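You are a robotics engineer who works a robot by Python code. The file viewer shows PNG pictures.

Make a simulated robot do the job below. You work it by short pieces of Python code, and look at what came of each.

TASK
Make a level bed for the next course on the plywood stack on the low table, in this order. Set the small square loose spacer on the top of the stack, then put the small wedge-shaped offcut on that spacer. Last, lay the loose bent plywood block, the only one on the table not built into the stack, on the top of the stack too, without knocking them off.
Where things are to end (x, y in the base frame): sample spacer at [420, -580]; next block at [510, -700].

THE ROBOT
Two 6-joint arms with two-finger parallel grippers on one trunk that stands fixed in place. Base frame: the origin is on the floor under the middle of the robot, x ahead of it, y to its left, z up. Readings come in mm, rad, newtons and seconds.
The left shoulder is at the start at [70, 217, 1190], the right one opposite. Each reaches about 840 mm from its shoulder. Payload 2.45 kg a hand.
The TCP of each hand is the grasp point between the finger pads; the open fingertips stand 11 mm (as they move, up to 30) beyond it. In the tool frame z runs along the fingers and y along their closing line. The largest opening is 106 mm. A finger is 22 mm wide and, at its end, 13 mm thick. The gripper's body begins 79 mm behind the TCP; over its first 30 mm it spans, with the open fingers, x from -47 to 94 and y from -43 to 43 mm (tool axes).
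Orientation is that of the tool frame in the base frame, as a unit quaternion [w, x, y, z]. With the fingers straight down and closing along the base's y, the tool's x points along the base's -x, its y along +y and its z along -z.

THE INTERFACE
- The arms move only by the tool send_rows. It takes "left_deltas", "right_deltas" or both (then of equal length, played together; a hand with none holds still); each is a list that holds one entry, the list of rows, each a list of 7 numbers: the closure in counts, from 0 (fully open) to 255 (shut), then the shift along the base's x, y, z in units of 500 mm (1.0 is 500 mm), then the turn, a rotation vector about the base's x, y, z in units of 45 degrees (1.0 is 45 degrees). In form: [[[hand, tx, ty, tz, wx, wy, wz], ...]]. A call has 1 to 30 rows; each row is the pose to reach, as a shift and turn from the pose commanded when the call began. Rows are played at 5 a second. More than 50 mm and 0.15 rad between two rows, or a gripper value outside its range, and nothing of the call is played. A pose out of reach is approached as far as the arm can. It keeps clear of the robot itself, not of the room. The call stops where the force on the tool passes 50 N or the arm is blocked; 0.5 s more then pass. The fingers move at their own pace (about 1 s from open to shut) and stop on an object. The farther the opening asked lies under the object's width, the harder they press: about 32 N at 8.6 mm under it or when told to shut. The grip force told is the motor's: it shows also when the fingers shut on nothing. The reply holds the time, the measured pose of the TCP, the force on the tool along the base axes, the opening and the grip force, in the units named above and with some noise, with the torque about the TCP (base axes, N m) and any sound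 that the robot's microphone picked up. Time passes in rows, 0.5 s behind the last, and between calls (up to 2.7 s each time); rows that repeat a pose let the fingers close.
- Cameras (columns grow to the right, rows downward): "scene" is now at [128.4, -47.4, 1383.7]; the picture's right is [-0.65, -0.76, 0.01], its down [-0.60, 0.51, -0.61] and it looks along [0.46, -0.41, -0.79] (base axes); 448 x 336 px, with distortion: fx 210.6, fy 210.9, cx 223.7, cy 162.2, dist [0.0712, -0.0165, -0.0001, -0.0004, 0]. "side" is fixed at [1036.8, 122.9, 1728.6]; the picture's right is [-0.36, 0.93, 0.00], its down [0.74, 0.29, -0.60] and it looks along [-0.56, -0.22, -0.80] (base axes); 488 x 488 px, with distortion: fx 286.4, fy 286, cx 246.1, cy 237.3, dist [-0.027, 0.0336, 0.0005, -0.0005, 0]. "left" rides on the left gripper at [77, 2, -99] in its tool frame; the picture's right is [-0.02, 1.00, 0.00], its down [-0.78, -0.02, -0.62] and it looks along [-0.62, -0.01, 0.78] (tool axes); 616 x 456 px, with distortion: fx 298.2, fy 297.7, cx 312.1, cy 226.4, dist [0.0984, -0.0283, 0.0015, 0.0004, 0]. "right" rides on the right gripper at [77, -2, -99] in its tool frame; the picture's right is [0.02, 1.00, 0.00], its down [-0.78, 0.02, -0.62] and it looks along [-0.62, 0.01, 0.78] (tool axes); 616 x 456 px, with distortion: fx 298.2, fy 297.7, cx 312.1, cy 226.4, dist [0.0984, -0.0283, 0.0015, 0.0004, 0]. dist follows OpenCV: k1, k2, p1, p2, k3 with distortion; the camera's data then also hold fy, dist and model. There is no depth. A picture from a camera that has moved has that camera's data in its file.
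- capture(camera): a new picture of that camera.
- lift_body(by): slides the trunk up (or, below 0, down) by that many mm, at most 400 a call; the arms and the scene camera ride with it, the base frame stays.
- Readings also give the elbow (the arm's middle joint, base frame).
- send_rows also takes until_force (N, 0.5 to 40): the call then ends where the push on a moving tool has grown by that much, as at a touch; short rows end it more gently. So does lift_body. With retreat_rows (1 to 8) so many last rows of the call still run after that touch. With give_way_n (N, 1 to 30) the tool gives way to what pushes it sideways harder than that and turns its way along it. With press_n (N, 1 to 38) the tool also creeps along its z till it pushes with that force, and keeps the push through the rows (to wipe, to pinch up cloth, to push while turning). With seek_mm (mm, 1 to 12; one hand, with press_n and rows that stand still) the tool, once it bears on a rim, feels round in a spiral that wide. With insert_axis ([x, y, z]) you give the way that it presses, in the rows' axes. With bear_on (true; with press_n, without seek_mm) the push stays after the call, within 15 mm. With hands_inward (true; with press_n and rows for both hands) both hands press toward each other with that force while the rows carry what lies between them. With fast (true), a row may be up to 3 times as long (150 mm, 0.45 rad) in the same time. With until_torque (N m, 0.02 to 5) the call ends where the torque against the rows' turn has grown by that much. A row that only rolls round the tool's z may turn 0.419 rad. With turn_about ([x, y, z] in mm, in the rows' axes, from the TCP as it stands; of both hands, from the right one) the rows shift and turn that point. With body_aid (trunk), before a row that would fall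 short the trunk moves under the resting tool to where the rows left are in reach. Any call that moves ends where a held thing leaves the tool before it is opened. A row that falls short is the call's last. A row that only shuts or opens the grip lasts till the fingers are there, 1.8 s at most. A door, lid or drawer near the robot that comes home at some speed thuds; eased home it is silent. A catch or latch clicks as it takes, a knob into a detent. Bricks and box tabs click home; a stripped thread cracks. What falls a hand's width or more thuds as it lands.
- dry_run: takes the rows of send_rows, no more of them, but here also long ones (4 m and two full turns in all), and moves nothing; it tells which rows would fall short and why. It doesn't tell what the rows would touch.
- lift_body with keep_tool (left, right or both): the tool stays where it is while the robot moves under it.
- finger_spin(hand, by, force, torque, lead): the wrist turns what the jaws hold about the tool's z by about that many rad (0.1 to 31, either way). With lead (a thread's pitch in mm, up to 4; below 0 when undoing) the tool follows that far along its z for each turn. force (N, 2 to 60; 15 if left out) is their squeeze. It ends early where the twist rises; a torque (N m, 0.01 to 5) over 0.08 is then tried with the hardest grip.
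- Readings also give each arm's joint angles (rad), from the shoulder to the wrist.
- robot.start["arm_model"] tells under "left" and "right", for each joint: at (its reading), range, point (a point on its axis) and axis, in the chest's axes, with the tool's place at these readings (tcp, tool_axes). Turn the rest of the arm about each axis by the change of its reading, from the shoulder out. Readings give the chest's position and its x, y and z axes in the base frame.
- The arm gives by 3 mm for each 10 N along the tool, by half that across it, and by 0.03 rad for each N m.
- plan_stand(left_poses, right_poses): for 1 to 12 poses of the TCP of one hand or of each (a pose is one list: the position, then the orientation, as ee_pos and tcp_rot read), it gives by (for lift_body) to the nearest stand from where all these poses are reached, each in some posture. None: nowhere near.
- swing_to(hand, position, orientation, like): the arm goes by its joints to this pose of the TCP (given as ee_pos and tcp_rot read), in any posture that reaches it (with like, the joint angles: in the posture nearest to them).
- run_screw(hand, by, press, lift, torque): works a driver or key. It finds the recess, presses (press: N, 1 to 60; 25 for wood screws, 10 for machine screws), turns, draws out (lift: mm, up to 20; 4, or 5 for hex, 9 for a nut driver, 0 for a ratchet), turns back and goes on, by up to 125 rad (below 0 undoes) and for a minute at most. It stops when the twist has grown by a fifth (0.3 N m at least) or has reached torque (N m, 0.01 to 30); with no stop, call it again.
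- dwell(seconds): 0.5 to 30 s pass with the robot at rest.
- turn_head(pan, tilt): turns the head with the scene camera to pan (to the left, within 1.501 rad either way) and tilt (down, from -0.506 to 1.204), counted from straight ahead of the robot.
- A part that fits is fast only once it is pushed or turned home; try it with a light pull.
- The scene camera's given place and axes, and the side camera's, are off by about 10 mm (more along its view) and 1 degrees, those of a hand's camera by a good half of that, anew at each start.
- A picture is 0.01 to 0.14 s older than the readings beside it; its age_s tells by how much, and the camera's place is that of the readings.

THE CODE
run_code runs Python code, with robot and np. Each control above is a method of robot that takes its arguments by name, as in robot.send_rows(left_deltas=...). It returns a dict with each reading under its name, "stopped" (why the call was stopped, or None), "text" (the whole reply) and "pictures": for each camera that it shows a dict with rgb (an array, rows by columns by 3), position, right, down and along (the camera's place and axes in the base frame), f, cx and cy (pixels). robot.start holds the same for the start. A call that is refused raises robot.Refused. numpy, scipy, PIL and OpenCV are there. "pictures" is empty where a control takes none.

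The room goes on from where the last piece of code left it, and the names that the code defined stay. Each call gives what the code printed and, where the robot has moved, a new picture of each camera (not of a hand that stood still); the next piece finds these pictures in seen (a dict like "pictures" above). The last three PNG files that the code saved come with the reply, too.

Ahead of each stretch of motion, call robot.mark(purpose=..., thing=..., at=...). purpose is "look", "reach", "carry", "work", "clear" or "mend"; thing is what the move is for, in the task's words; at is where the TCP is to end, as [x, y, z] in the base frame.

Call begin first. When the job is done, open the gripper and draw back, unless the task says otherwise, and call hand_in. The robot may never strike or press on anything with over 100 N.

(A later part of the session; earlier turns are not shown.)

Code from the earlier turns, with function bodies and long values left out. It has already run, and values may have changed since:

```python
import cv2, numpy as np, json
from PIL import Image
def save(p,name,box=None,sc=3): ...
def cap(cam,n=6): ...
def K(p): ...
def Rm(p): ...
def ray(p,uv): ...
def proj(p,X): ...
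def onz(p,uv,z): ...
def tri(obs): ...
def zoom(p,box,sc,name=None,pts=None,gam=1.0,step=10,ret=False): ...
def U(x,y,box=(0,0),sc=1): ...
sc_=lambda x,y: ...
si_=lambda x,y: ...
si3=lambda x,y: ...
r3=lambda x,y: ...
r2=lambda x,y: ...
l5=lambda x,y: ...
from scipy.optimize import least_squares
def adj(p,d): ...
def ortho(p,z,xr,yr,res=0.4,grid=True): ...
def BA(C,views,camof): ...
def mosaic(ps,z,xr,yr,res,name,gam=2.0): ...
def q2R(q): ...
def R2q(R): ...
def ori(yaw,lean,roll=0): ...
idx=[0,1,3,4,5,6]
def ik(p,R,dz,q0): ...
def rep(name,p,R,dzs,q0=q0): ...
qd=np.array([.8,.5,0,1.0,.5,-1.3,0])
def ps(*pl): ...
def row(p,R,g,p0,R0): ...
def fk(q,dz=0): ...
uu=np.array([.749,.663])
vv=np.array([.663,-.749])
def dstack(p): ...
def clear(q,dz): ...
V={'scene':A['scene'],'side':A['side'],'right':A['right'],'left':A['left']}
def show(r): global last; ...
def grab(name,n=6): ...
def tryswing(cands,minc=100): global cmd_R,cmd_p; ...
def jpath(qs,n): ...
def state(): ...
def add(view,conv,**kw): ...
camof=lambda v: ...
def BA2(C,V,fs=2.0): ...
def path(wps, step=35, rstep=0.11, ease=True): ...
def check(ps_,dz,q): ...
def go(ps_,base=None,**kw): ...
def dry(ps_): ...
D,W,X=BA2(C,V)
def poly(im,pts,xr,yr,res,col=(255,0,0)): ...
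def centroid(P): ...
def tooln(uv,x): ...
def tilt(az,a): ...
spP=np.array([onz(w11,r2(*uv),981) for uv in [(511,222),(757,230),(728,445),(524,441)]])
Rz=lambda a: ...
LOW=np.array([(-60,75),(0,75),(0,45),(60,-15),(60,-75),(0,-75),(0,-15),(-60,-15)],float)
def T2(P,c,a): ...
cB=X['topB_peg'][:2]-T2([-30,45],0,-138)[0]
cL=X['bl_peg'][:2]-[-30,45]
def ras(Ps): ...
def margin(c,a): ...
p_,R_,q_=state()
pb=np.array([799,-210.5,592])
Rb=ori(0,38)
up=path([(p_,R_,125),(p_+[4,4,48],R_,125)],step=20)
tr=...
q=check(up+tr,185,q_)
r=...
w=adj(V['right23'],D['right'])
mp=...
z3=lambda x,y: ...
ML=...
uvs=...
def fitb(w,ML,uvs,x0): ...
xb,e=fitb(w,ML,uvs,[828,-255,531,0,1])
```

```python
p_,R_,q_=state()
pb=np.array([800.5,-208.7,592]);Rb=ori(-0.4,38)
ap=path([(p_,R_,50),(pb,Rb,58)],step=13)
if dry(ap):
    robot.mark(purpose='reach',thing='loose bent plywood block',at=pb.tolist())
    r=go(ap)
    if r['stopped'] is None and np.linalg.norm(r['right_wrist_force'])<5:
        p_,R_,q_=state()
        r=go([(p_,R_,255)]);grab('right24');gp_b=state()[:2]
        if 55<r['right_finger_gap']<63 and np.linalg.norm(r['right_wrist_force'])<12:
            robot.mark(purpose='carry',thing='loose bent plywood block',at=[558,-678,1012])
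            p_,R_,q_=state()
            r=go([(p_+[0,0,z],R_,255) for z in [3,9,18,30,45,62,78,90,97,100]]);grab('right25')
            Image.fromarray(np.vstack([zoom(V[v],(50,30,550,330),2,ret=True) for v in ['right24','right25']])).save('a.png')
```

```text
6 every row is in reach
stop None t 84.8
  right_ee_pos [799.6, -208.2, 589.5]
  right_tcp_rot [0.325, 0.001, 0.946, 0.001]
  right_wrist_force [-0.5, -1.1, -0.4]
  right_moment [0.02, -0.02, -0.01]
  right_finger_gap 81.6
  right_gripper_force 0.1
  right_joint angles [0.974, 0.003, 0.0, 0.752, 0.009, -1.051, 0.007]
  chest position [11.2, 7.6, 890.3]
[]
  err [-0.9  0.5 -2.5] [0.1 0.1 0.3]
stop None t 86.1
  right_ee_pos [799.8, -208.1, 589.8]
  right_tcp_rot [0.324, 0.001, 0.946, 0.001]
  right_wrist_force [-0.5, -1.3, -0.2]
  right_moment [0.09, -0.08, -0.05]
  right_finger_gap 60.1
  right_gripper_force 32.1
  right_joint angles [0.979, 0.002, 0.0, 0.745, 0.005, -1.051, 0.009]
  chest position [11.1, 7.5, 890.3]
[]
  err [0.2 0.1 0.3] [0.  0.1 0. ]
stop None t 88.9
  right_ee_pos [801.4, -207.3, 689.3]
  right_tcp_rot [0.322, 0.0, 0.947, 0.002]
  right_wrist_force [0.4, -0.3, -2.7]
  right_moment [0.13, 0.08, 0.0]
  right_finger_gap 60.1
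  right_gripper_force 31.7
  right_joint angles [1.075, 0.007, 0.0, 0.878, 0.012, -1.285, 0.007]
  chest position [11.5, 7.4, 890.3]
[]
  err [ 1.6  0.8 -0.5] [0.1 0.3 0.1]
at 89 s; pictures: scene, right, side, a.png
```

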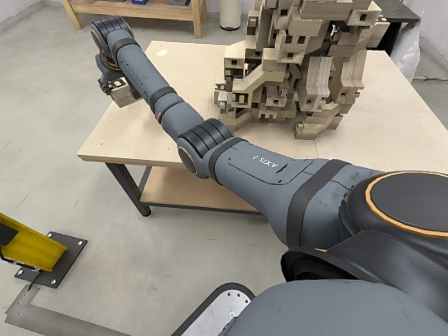

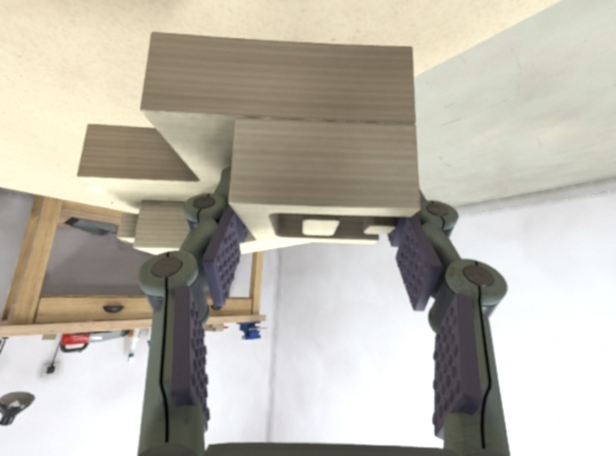

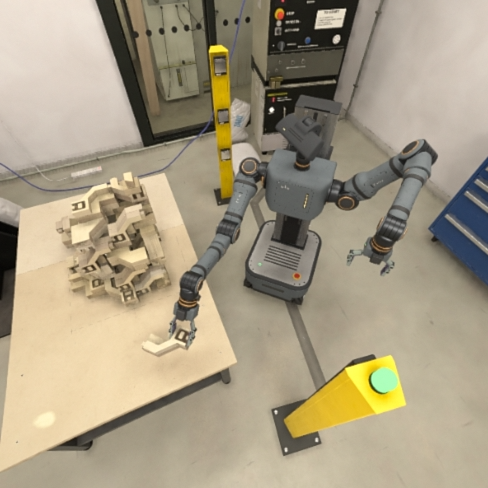

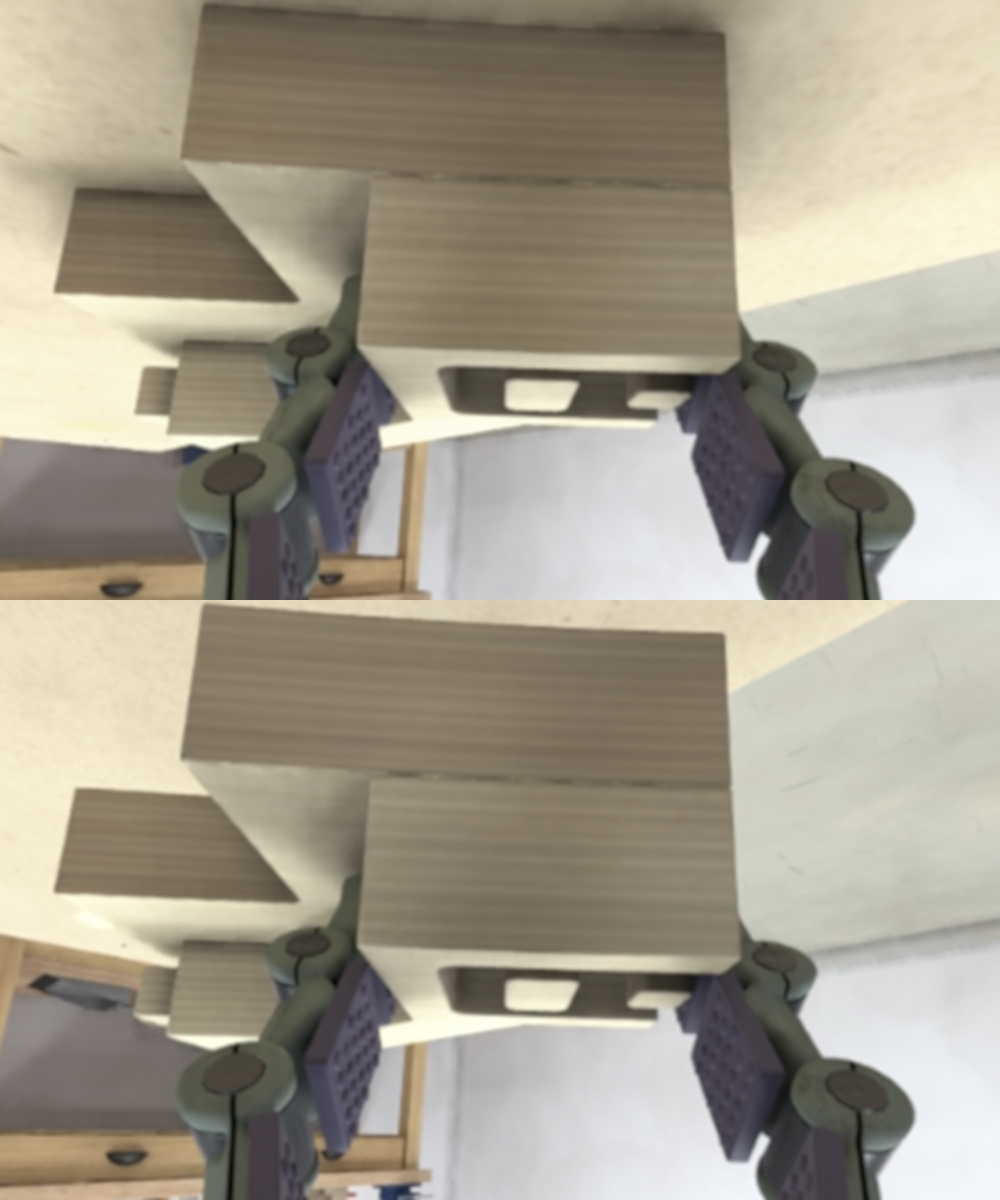

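```python
cL2=np.array([830.3,-253.5,531]);Rg=gp_b[1]
def blockpts(p,R):
    P=np.vstack([LOW[i]+(LOW[(i+1)%8]-LOW[i])*t for i in range(8) for t in np.linspace(0,1,6)])
    P=np.c_[T2(P,cL2[:2],-0.3),np.full(len(P),531.)]
    return (P-gp_b[0])@Rg@R.T+p
def dwedge(P):
    P=np.atleast_2d(P);d=P[:,:2]-spP.mean(0)[:2]
    return np.min(np.linalg.norm(np.c_[np.maximum(abs(d@uu)-30,0),np.maximum(abs(d@vv)-30,0),np.maximum(P[:,2]-1011,0)],axis=1))
def handpts(p,R): return np.array([p+R@[x,y,z] for x in [-47,0,50,100] for y in [-45,45] for z in [-79,-110,-140]]+[p+R@[0,y,z] for y in [-85,85] for z in [-60,-20,20]])
ya=-96;Rp=Rz(ya)@Rg;ct=np.array([511,-702.])
pe=np.r_[ct-(Rz(ya)@(cL2-gp_b[0]))[:2],1042];print(pe)
rep('pl',np.r_[pe[:2],1010],Rp,[30,60,100],qd)
robot.mark(purpose='carry',thing='loose bent plywood block',at=[float(pe[0]),float(pe[1]),1010])
r=robot.lift_body(by=360);show(r)
p_,R_,q_=state()
car=path([(p_,R_,255),([715,-440,1060],Rz(-40)@Rg,255),([612,-620,1056],Rz(-76)@Rg,255),(pe,Rp,255)],step=30,rstep=.1)
q=q_
for p,R,g in car:
    q,e=ik(p,R,60,q);print(p,round(e,1),q[idx].round(2).tolist(),clear(q,60).round(),round(dwedge(blockpts(p,R))),round(dwedge(handpts(p,R))))
dry(car)
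```

```text
[ 559.3 -676.4 1042. ]
pl 30 err 0.0 q [0.98, 0.67, 0.8, -0.23, -1.59, 1.12] elb [ 293.9 -393.8 1115.4] wr [ 573.  -544.1 1181.4]
pl 60 err 0.0 q [0.94, 0.66, 0.77, -0.22, -1.54, 1.16] elb [ 291.  -391.7 1136. ] wr [ 573.  -544.1 1181.4]
pl 100 err 0.0 q [0.91, 0.65, 0.7, -0.22, -1.45, 1.2] elb [ 290.2 -387.1 1167.4] wr [ 573.  -544.1 1181.4]
stop None t 94.0
  right_ee_pos [800.9, -209.1, 1048.8]
  right_tcp_rot [0.324, -0.002, 0.946, 0.0]
  right_wrist_force [-0.1, 0.9, -2.5]
  right_moment [0.1, 0.11, -0.03]
  right_finger_gap 60.1
  right_gripper_force 31.9
  right_joint angles [1.047, 0.012, 0.0, 0.929, 0.016, -1.304, 0.0]
  chest position [15.4, 9.1, 1249.1]
[ 796.1 -226.1 1050.2] 0.0 [1.04, 0.03, 0.94, -0.0, -1.31, 0.04] [350. 347. 400. 335.] 423 355
[ 787.5 -254.3 1052.3] 0.0 [1.01, 0.07, 1.0, -0.02, -1.34, 0.1] [338. 335. 381. 319.] 396 338
[ 778.4 -282.3 1054.3] 0.0 [0.99, 0.1, 1.05, -0.03, -1.37, 0.15] [327. 325. 360. 304.] 365 322
[ 768.6 -309.9 1056. ] 0.0 [0.97, 0.14, 1.09, -0.05, -1.4, 0.21] [316. 314. 338. 290.] 335 306
[ 758.4 -337.3 1057.4] 0.0 [0.95, 0.18, 1.12, -0.06, -1.43, 0.27] [306. 303. 315. 276.] 305 290
[ 747.6 -364.5 1058.5] 0.0 [0.93, 0.22, 1.14, -0.07, -1.45, 0.33] [296. 293. 292. 262.] 276 274
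[ 736.5 -391.4 1059.4] 0.0 [0.92, 0.26, 1.16, -0.07, -1.47, 0.38] [287. 283. 270. 249.] 248 256
[ 724.9 -418.1 1059.9] 0.0 [0.91, 0.31, 1.17, -0.08, -1.49, 0.44] [279. 273. 248. 236.] 221 236
[ 712.9 -444.5 1060. ] 0.0 [0.9, 0.35, 1.17, -0.08, -1.51, 0.5] [272. 265. 226. 225.] 196 213
[ 700.  -471.5 1059.9] 0.0 [0.89, 0.39, 1.17, -0.09, -1.52, 0.56] [266. 257. 205. 213.] 172 190
[ 686.1 -499.  1059.6] 0.0 [0.89, 0.44, 1.16, -0.09, -1.54, 0.61] [261. 250. 185. 202.] 150 168
[ 671.4 -526.4 1059.2] 0.0 [0.89, 0.48, 1.14, -0.1, -1.55, 0.67] [257. 243. 166. 191.] 131 147
[ 656.3 -553.  1058.6] 0.0 [0.89, 0.52, 1.12, -0.1, -1.56, 0.73] [254. 238. 151. 180.] 116 130
[ 640.9 -578.2 1057.8] 0.0 [0.89, 0.56, 1.09, -0.1, -1.57, 0.78] [253. 235. 141. 172.] 107 115
[ 625.7 -601.2 1056.9] 0.0 [0.9, 0.59, 1.05, -0.11, -1.57, 0.83] [253. 233. 135. 164.] 97 105
[ 610.8 -621.5 1055.9] 0.0 [0.91, 0.62, 1.01, -0.13, -1.58, 0.89] [254. 232. 126. 159.] 86 99
[ 596.2 -639.4 1053.5] 0.0 [0.93, 0.64, 0.96, -0.16, -1.59, 0.95] [256. 232. 113. 153.] 78 94
[ 581.5 -655.6 1049.5] 0.0 [0.95, 0.66, 0.9, -0.19, -1.59, 1.02] [258. 231. 102. 147.] 73 88
[ 566.7 -669.9 1044.5] 0.0 [0.97, 0.67, 0.84, -0.21, -1.6, 1.08] [261. 231.  95. 141.] 71 82
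[ 559.3 -676.4 1042. ] 0.0 [0.98, 0.67, 0.8, -0.23, -1.6, 1.12] [263. 231.  92. 138.] 70 78
20 every row is in reach
at 94 s; pictures: scene, right, left, side
```

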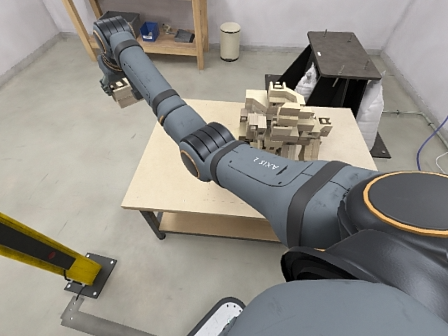

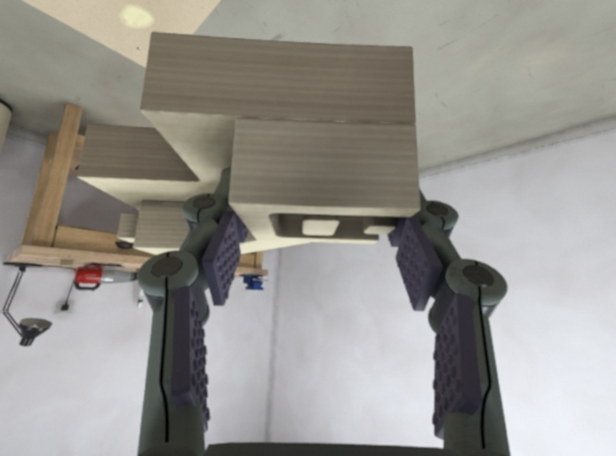

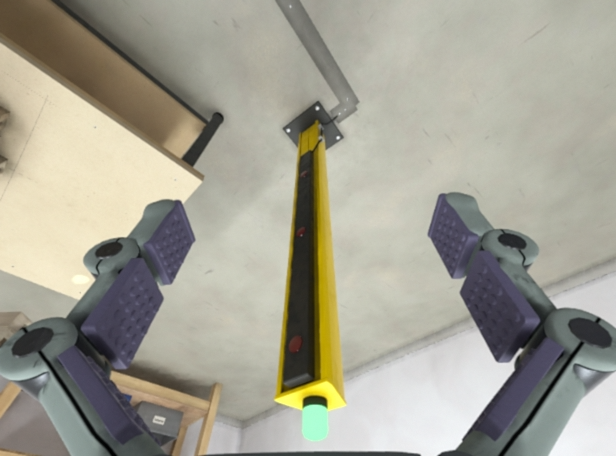

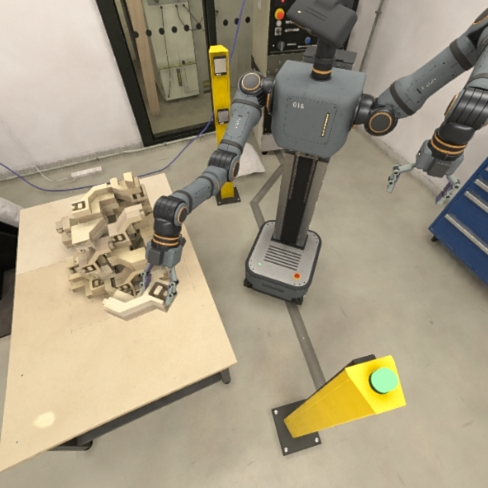

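```python
robot.mark(purpose='carry',thing='loose bent plywood block',at=[float(pe[0]),float(pe[1]),1010])
r=go(car);grab('right26');w=adj(V['right26'],D['right'])
p_,R_,q_=state()
cW=p_+R_@Rg.T@(cL2-gp_b[0]);print('block centre',cW,margin(cW[:2],ya))
mp=[np.r_[T2(a,cB,-138)[0],z] for a,z in [((-60,75),951),((-60,15),951),((0,15),951),((30,-15),951),((30,-60),951),((60,-60),951),((-60,-15),921),((0,-15),921)]]
zoom(w,(0,0,616,300),2,'a.png',proj(w,mp))
save(cap('side'),'b.png',(30,110,190,270),6);save(cap('scene'),'c.png',(220,30,370,170),6)
```

```text
stop None t 99.3
  right_ee_pos [557.7, -676.6, 1043.8]
  right_tcp_rot [0.222, 0.704, 0.63, -0.241]
  right_wrist_force [0.4, -0.4, -3.3]
  right_moment [0.07, -0.12, 0.05]
  right_finger_gap 60.1
  right_gripper_force 31.7
  right_joint angles [0.955, 0.688, 0.0, 0.843, -0.213, -1.611, 1.122]
  chest position [15.2, 7.9, 1248.4]
[]
  err [-1.6 -0.2  1.8] [-0.5 -0.3 -0.1]
block centre [ 509.6 -702.6  984.9] (22.1, 3092, 69)
at 99 s; pictures: scene, right, side, a.png, b.png, c.png
```

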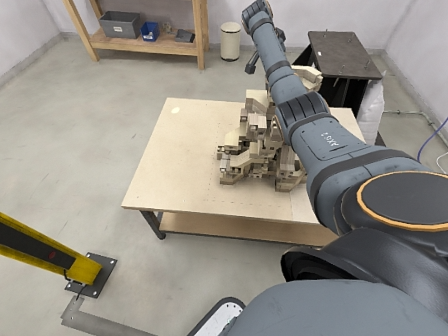

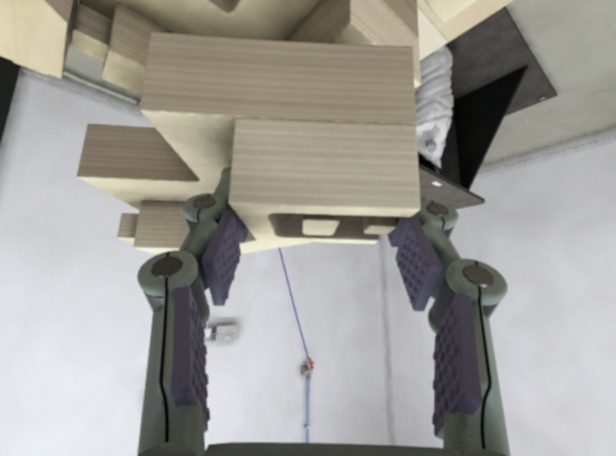

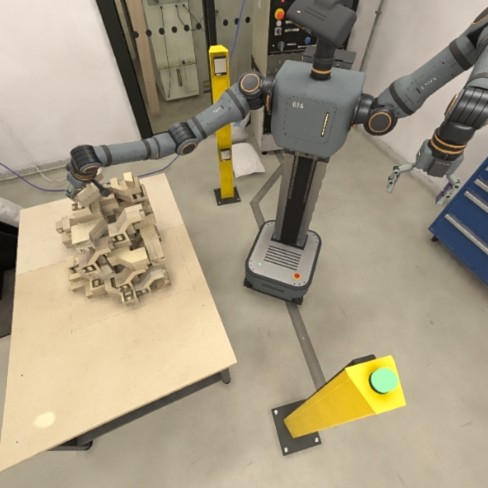

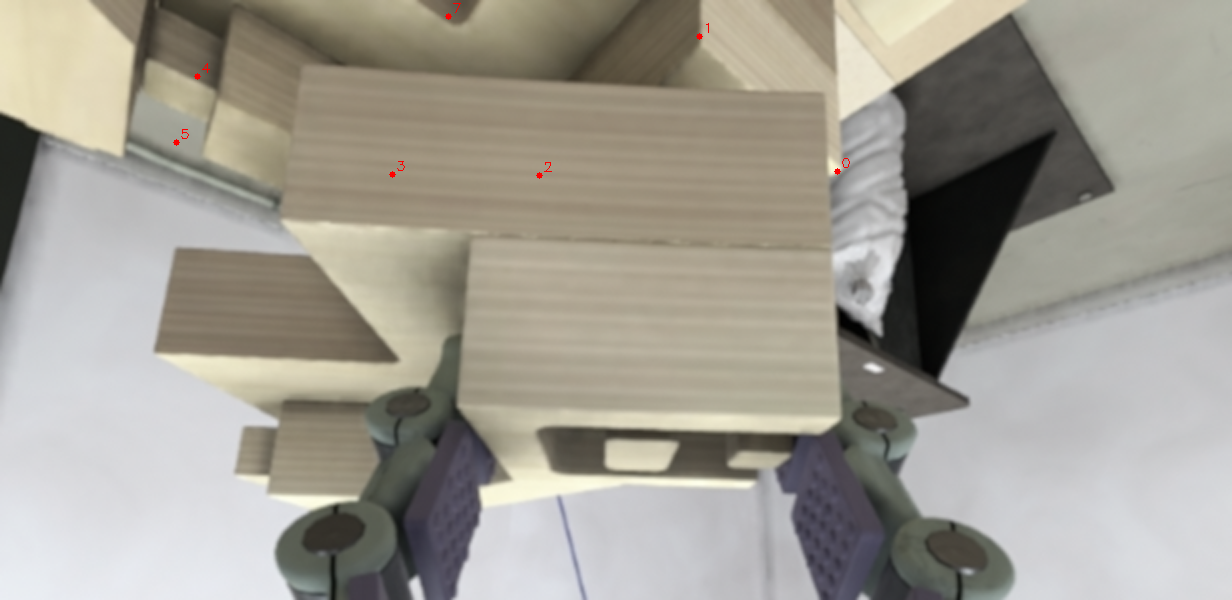

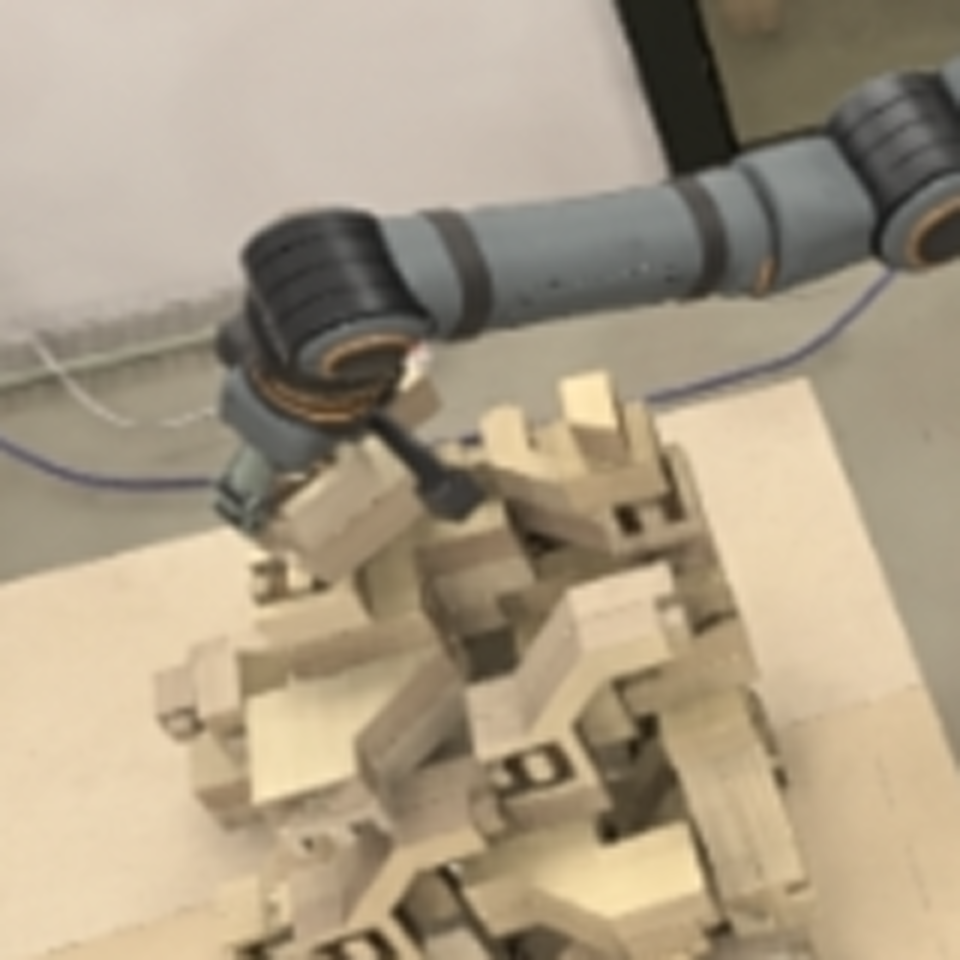

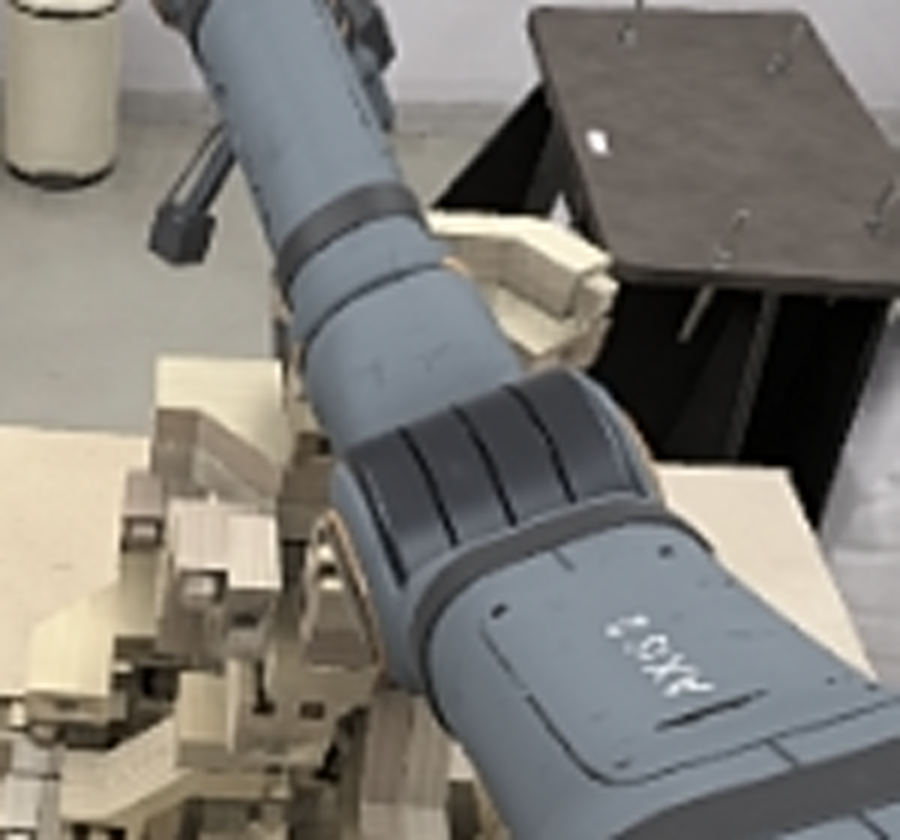

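```python
zs=[1040,1035,1030,1025,1020,1017]+list(np.arange(1015,1003,-1.5))
ps_=[(np.r_[p_[:2]+np.array([1.,0.3])*min(1,(i+1)/3),z],Rp,255) for i,z in enumerate(zs)]
robot.mark(purpose='carry',thing='loose bent plywood block',at=[float(ps_[-1][0][0]),float(ps_[-1][0][1]),1010])
r=go(ps_,until_force=5)
```

```text
stop stopped in row 13 (right hand): the force on the tool changed by as much as was asked; the commanded pose now lies on the row's line, as far along as the tool got t 102.4
  right_ee_pos [559.1, -675.9, 1009.4]
  right_tcp_rot [0.215, 0.705, 0.632, -0.241]
  right_wrist_force [-1.4, -0.5, -1.0]
  right_moment [0.05, -0.16, 0.0]
  right_finger_gap 60.1
  right_gripper_force 32.2
  right_joint angles [0.939, 0.668, 0.0, 0.777, -0.213, -1.546, 1.152]
  chest position [14.3, 9.0, 1249.2]
["stopped in row 13 (right hand): the force on the tool changed by as much as was asked; the commanded pose now lies on the row's line, as far along as the tool got"]
  err [0.4 0.4 4.9] [ 0.2  0.2 -0.2]
at 102 s; pictures: scene, right, side
```

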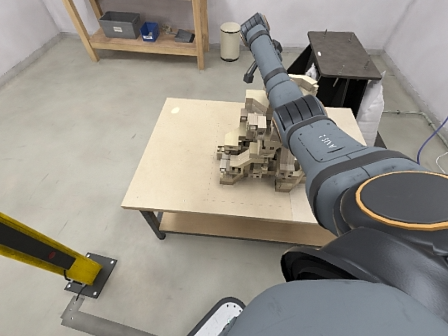

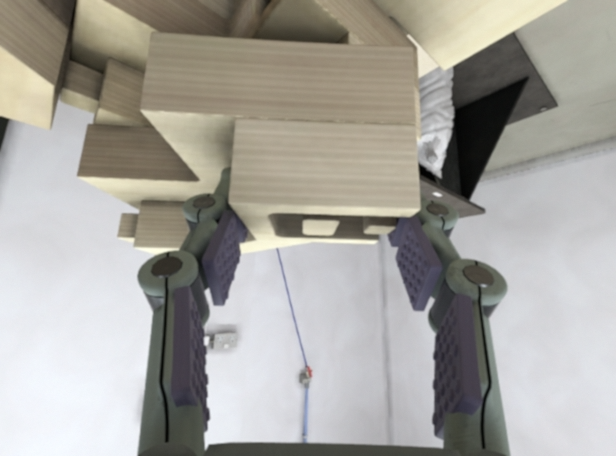

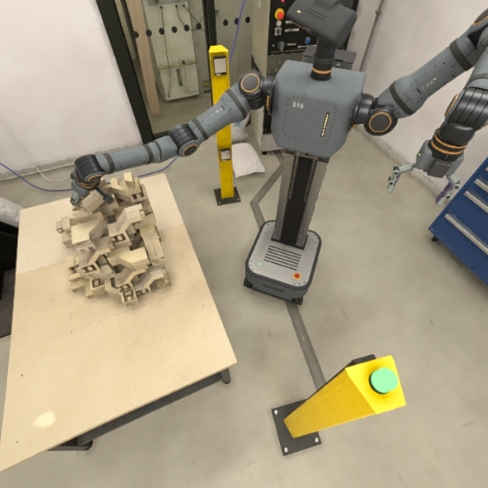

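```python
p_,R_,q_=state()
pf=np.array([565,-560,1125.]);Rf=ori(-100,20)
back=path([(p_,R_,50),(p_-R_[:,2]*50+[0,0,8],R_,50),(pf,Rf,0)],step=22,rstep=.08)
q=q_
for p,R,g in back:
    q,e=ik(p,R,60,q);print(p,round(e,1),q[idx].round(2).tolist(),round(dwedge(handpts(p,R))))
if dry(back):
    robot.mark(purpose='clear',thing='loose bent plywood block',at=pf.tolist())
    r=go([(p_,R_,50)]+back);grab('right27');w=adj(V['right27'],D['right'])
    cF=(p_+R_@Rg.T@(cL2-gp_b[0]))[:2];print(cF)
    zoom(w,(0,0,616,300),2,'a.png',proj(w,[np.r_[T2(m[:2],cF,ya)[0],951+m[2]] for m in ML]+list(spP)))
    save(cap('side'),'b.png',(30,110,190,270),6);save(cap('scene'),'c.png',(220,30,370,170),6)
```

```text
[ 560.  -670.1 1020.5] 0.0 [0.95, 0.66, 0.8, -0.22, -1.58, 1.15] 64
[ 561.3 -659.5 1038.3] 0.0 [0.95, 0.66, 0.87, -0.23, -1.64, 1.14] 67
[ 562.4 -647.6 1054.5] 0.0 [0.95, 0.65, 0.93, -0.23, -1.7, 1.13] 66
[ 563.1 -634.4 1069.3] 0.0 [0.98, 0.64, 0.95, -0.21, -1.77, 1.12] 65
[ 563.7 -620.  1083.3] 0.0 [1.02, 0.64, 0.96, -0.18, -1.84, 1.12] 67
[ 564.3 -604.4 1096.6] 0.0 [1.05, 0.63, 0.97, -0.16, -1.9, 1.13] 72
[ 564.7 -587.6 1108.8] 0.0 [1.08, 0.62, 0.98, -0.13, -1.97, 1.14] 81
[ 565.  -569.5 1119.9] 6.1 [1.13, 0.61, 0.95, -0.11, -2.01, 1.15] 94
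[ 565. -560. 1125.] 13.0 [1.18, 0.59, 0.9, -0.12, -2.01, 1.16] 101
9 right hand would fall short: row 9 (row 9: joint 5 at its end (1 is at the shoulder); short by 11.0 mm and 0.035 rad; the last pose is in reach with the trunk moved by 50.0 mm; with body_aid the robot looks for a place from which the rows are in reach)
at 102 s; pictures: scene, side
```

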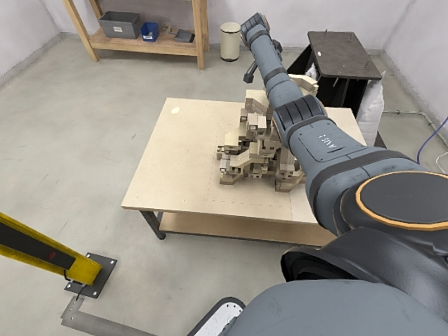

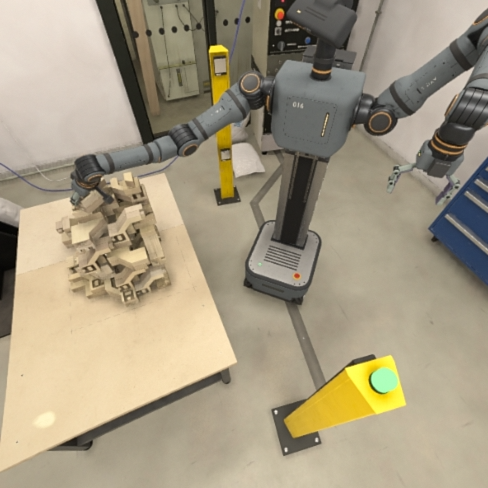

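```python
pf=np.array([600,-500,1090.]);Rf=ori(-96,24)
back=path([(p_,R_,50),(p_-R_[:,2]*50+[0,0,8],R_,50),(pf,Rf,0)],step=24,rstep=.08)
q=q_
for p,R,g in back:
    q,e=ik(p,R,60,q);print(p,round(e,1),q[idx].round(2).tolist(),round(dwedge(handpts(p,R))))
if dry(back):
    robot.mark(purpose='clear',thing='loose bent plywood block',at=pf.tolist())
    r=go([(p_,R_,50)]+back);grab('right27');w=adj(V['right27'],D['right'])
    cF=(p_+R_@Rg.T@(cL2-gp_b[0]))[:2];print(cF)
    zoom(w,(0,0,616,300),2,'a.png',proj(w,[np.r_[T2(m[:2],cF,ya)[0],951+m[2]] for m in ML]+list(spP)))
    save(cap('side'),'b.png',(30,110,190,270),6);save(cap('scene'),'c.png',(220,30,370,170),6)
```

```text
[ 559.5 -669.6 1023.6] 0.0 [0.94, 0.66, 0.81, -0.22, -1.59, 1.15] 65
[ 560.9 -657.5 1045.2] 0.0 [0.95, 0.66, 0.88, -0.23, -1.66, 1.13] 69
[ 562.8 -643.2 1058.3] 0.0 [0.95, 0.65, 0.94, -0.23, -1.72, 1.13] 65
[ 565.7 -626.7 1066.5] 0.0 [0.96, 0.63, 0.97, -0.22, -1.78, 1.12] 60
[ 569.6 -608.3 1073.7] 0.0 [0.97, 0.61, 1.0, -0.2, -1.83, 1.13] 57
[ 574.7 -587.8 1079.8] 0.0 [0.99, 0.59, 1.02, -0.2, -1.88, 1.13] 58
[ 580.8 -565.3 1084.6] 0.0 [1.01, 0.55, 1.04, -0.19, -1.93, 1.15] 67
[ 587.8 -540.8 1088. ] 0.0 [1.02, 0.52, 1.05, -0.19, -1.97, 1.17] 83
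[ 595.7 -514.1 1089.8] 0.7 [1.04, 0.47, 1.06, -0.2, -2.01, 1.19] 102
[ 600. -500. 1090.] 4.5 [1.06, 0.45, 1.04, -0.2, -2.01, 1.21] 112
10 every row is in reach
stop None t 105.6
  right_ee_pos [600.8, -498.3, 1091.0]
  right_tcp_rot [0.138, 0.726, 0.655, -0.157]
  right_wrist_force [0.5, -1.0, -0.7]
  right_moment [-0.01, -0.01, -0.01]
  right_finger_gap 104.4
  right_gripper_force 0.0
  right_joint angles [1.051, 0.447, 0.0, 1.066, -0.202, -2.033, 1.201]
  chest position [15.9, 10.0, 1249.7]
[]
  err [0.8 1.7 1. ] [-0.1  0.3  0. ]
[ 510.4 -701.1]
at 106 s; pictures: scene, right, side, a.png, b.png, c.png
```

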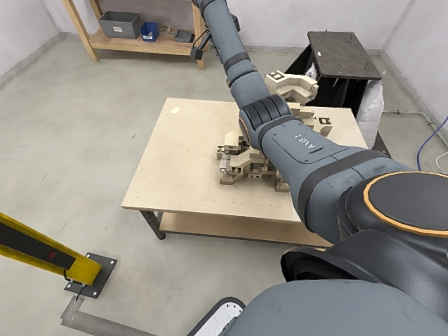

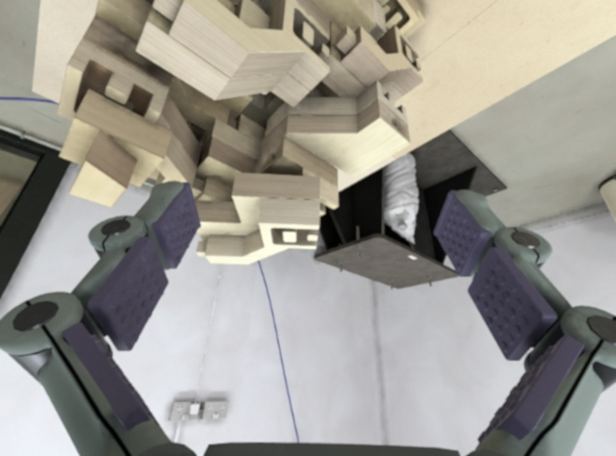

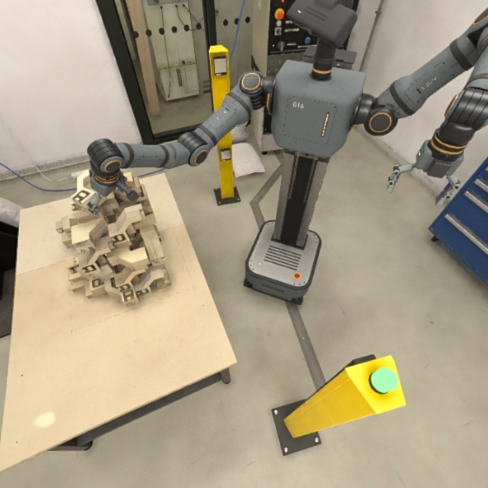

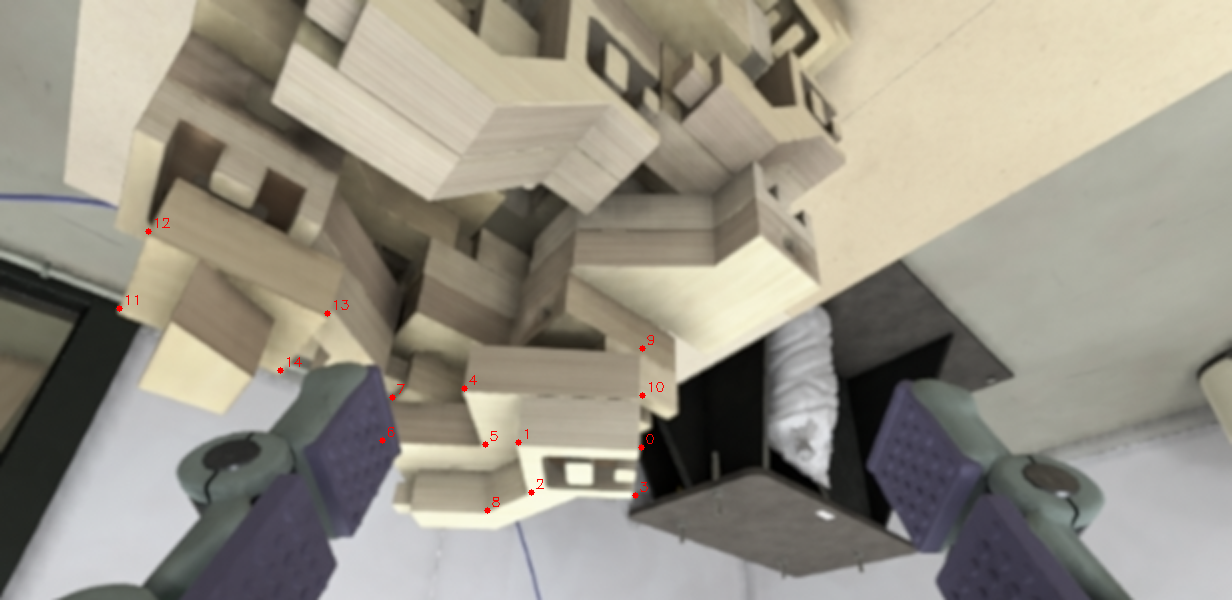

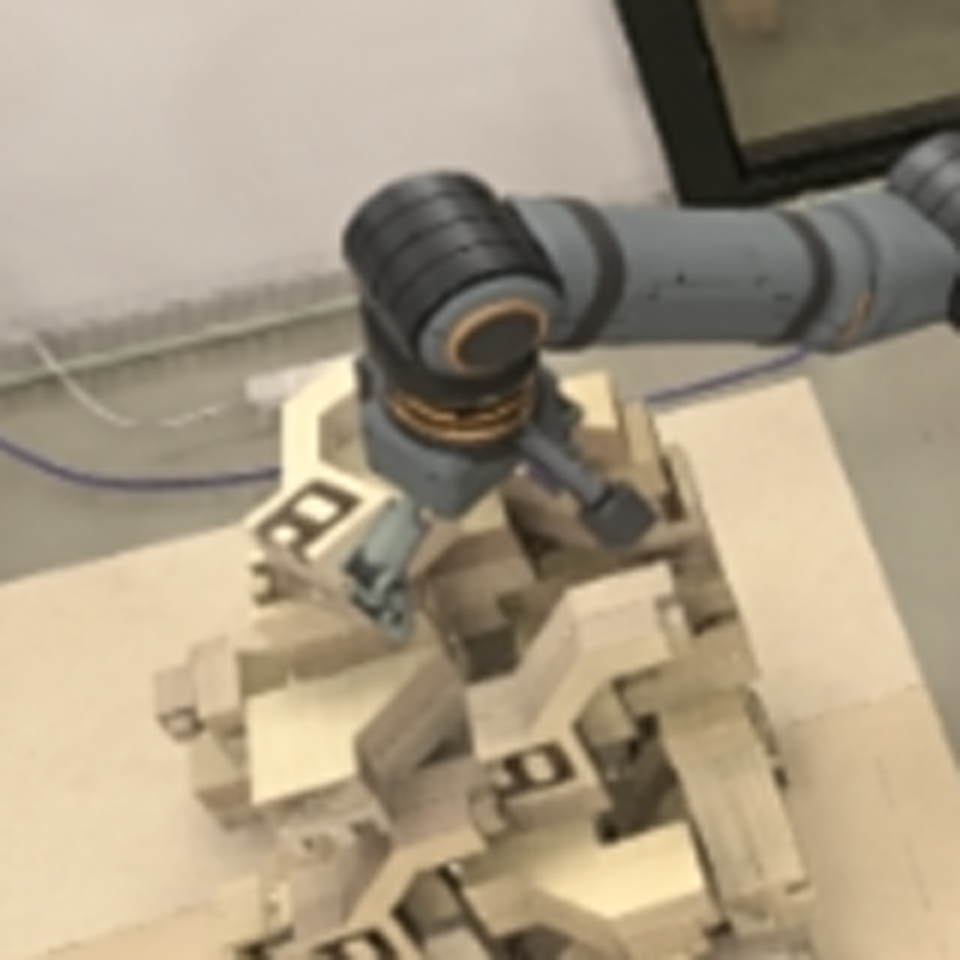

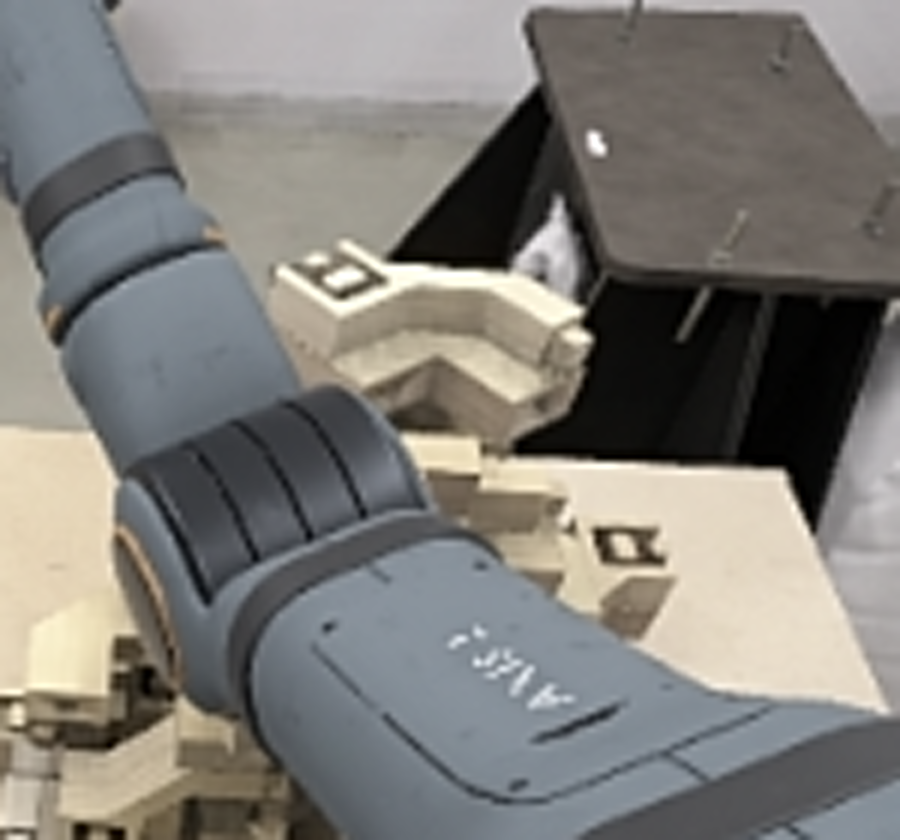

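Request:
hand_in()

```text
Handed in.
```

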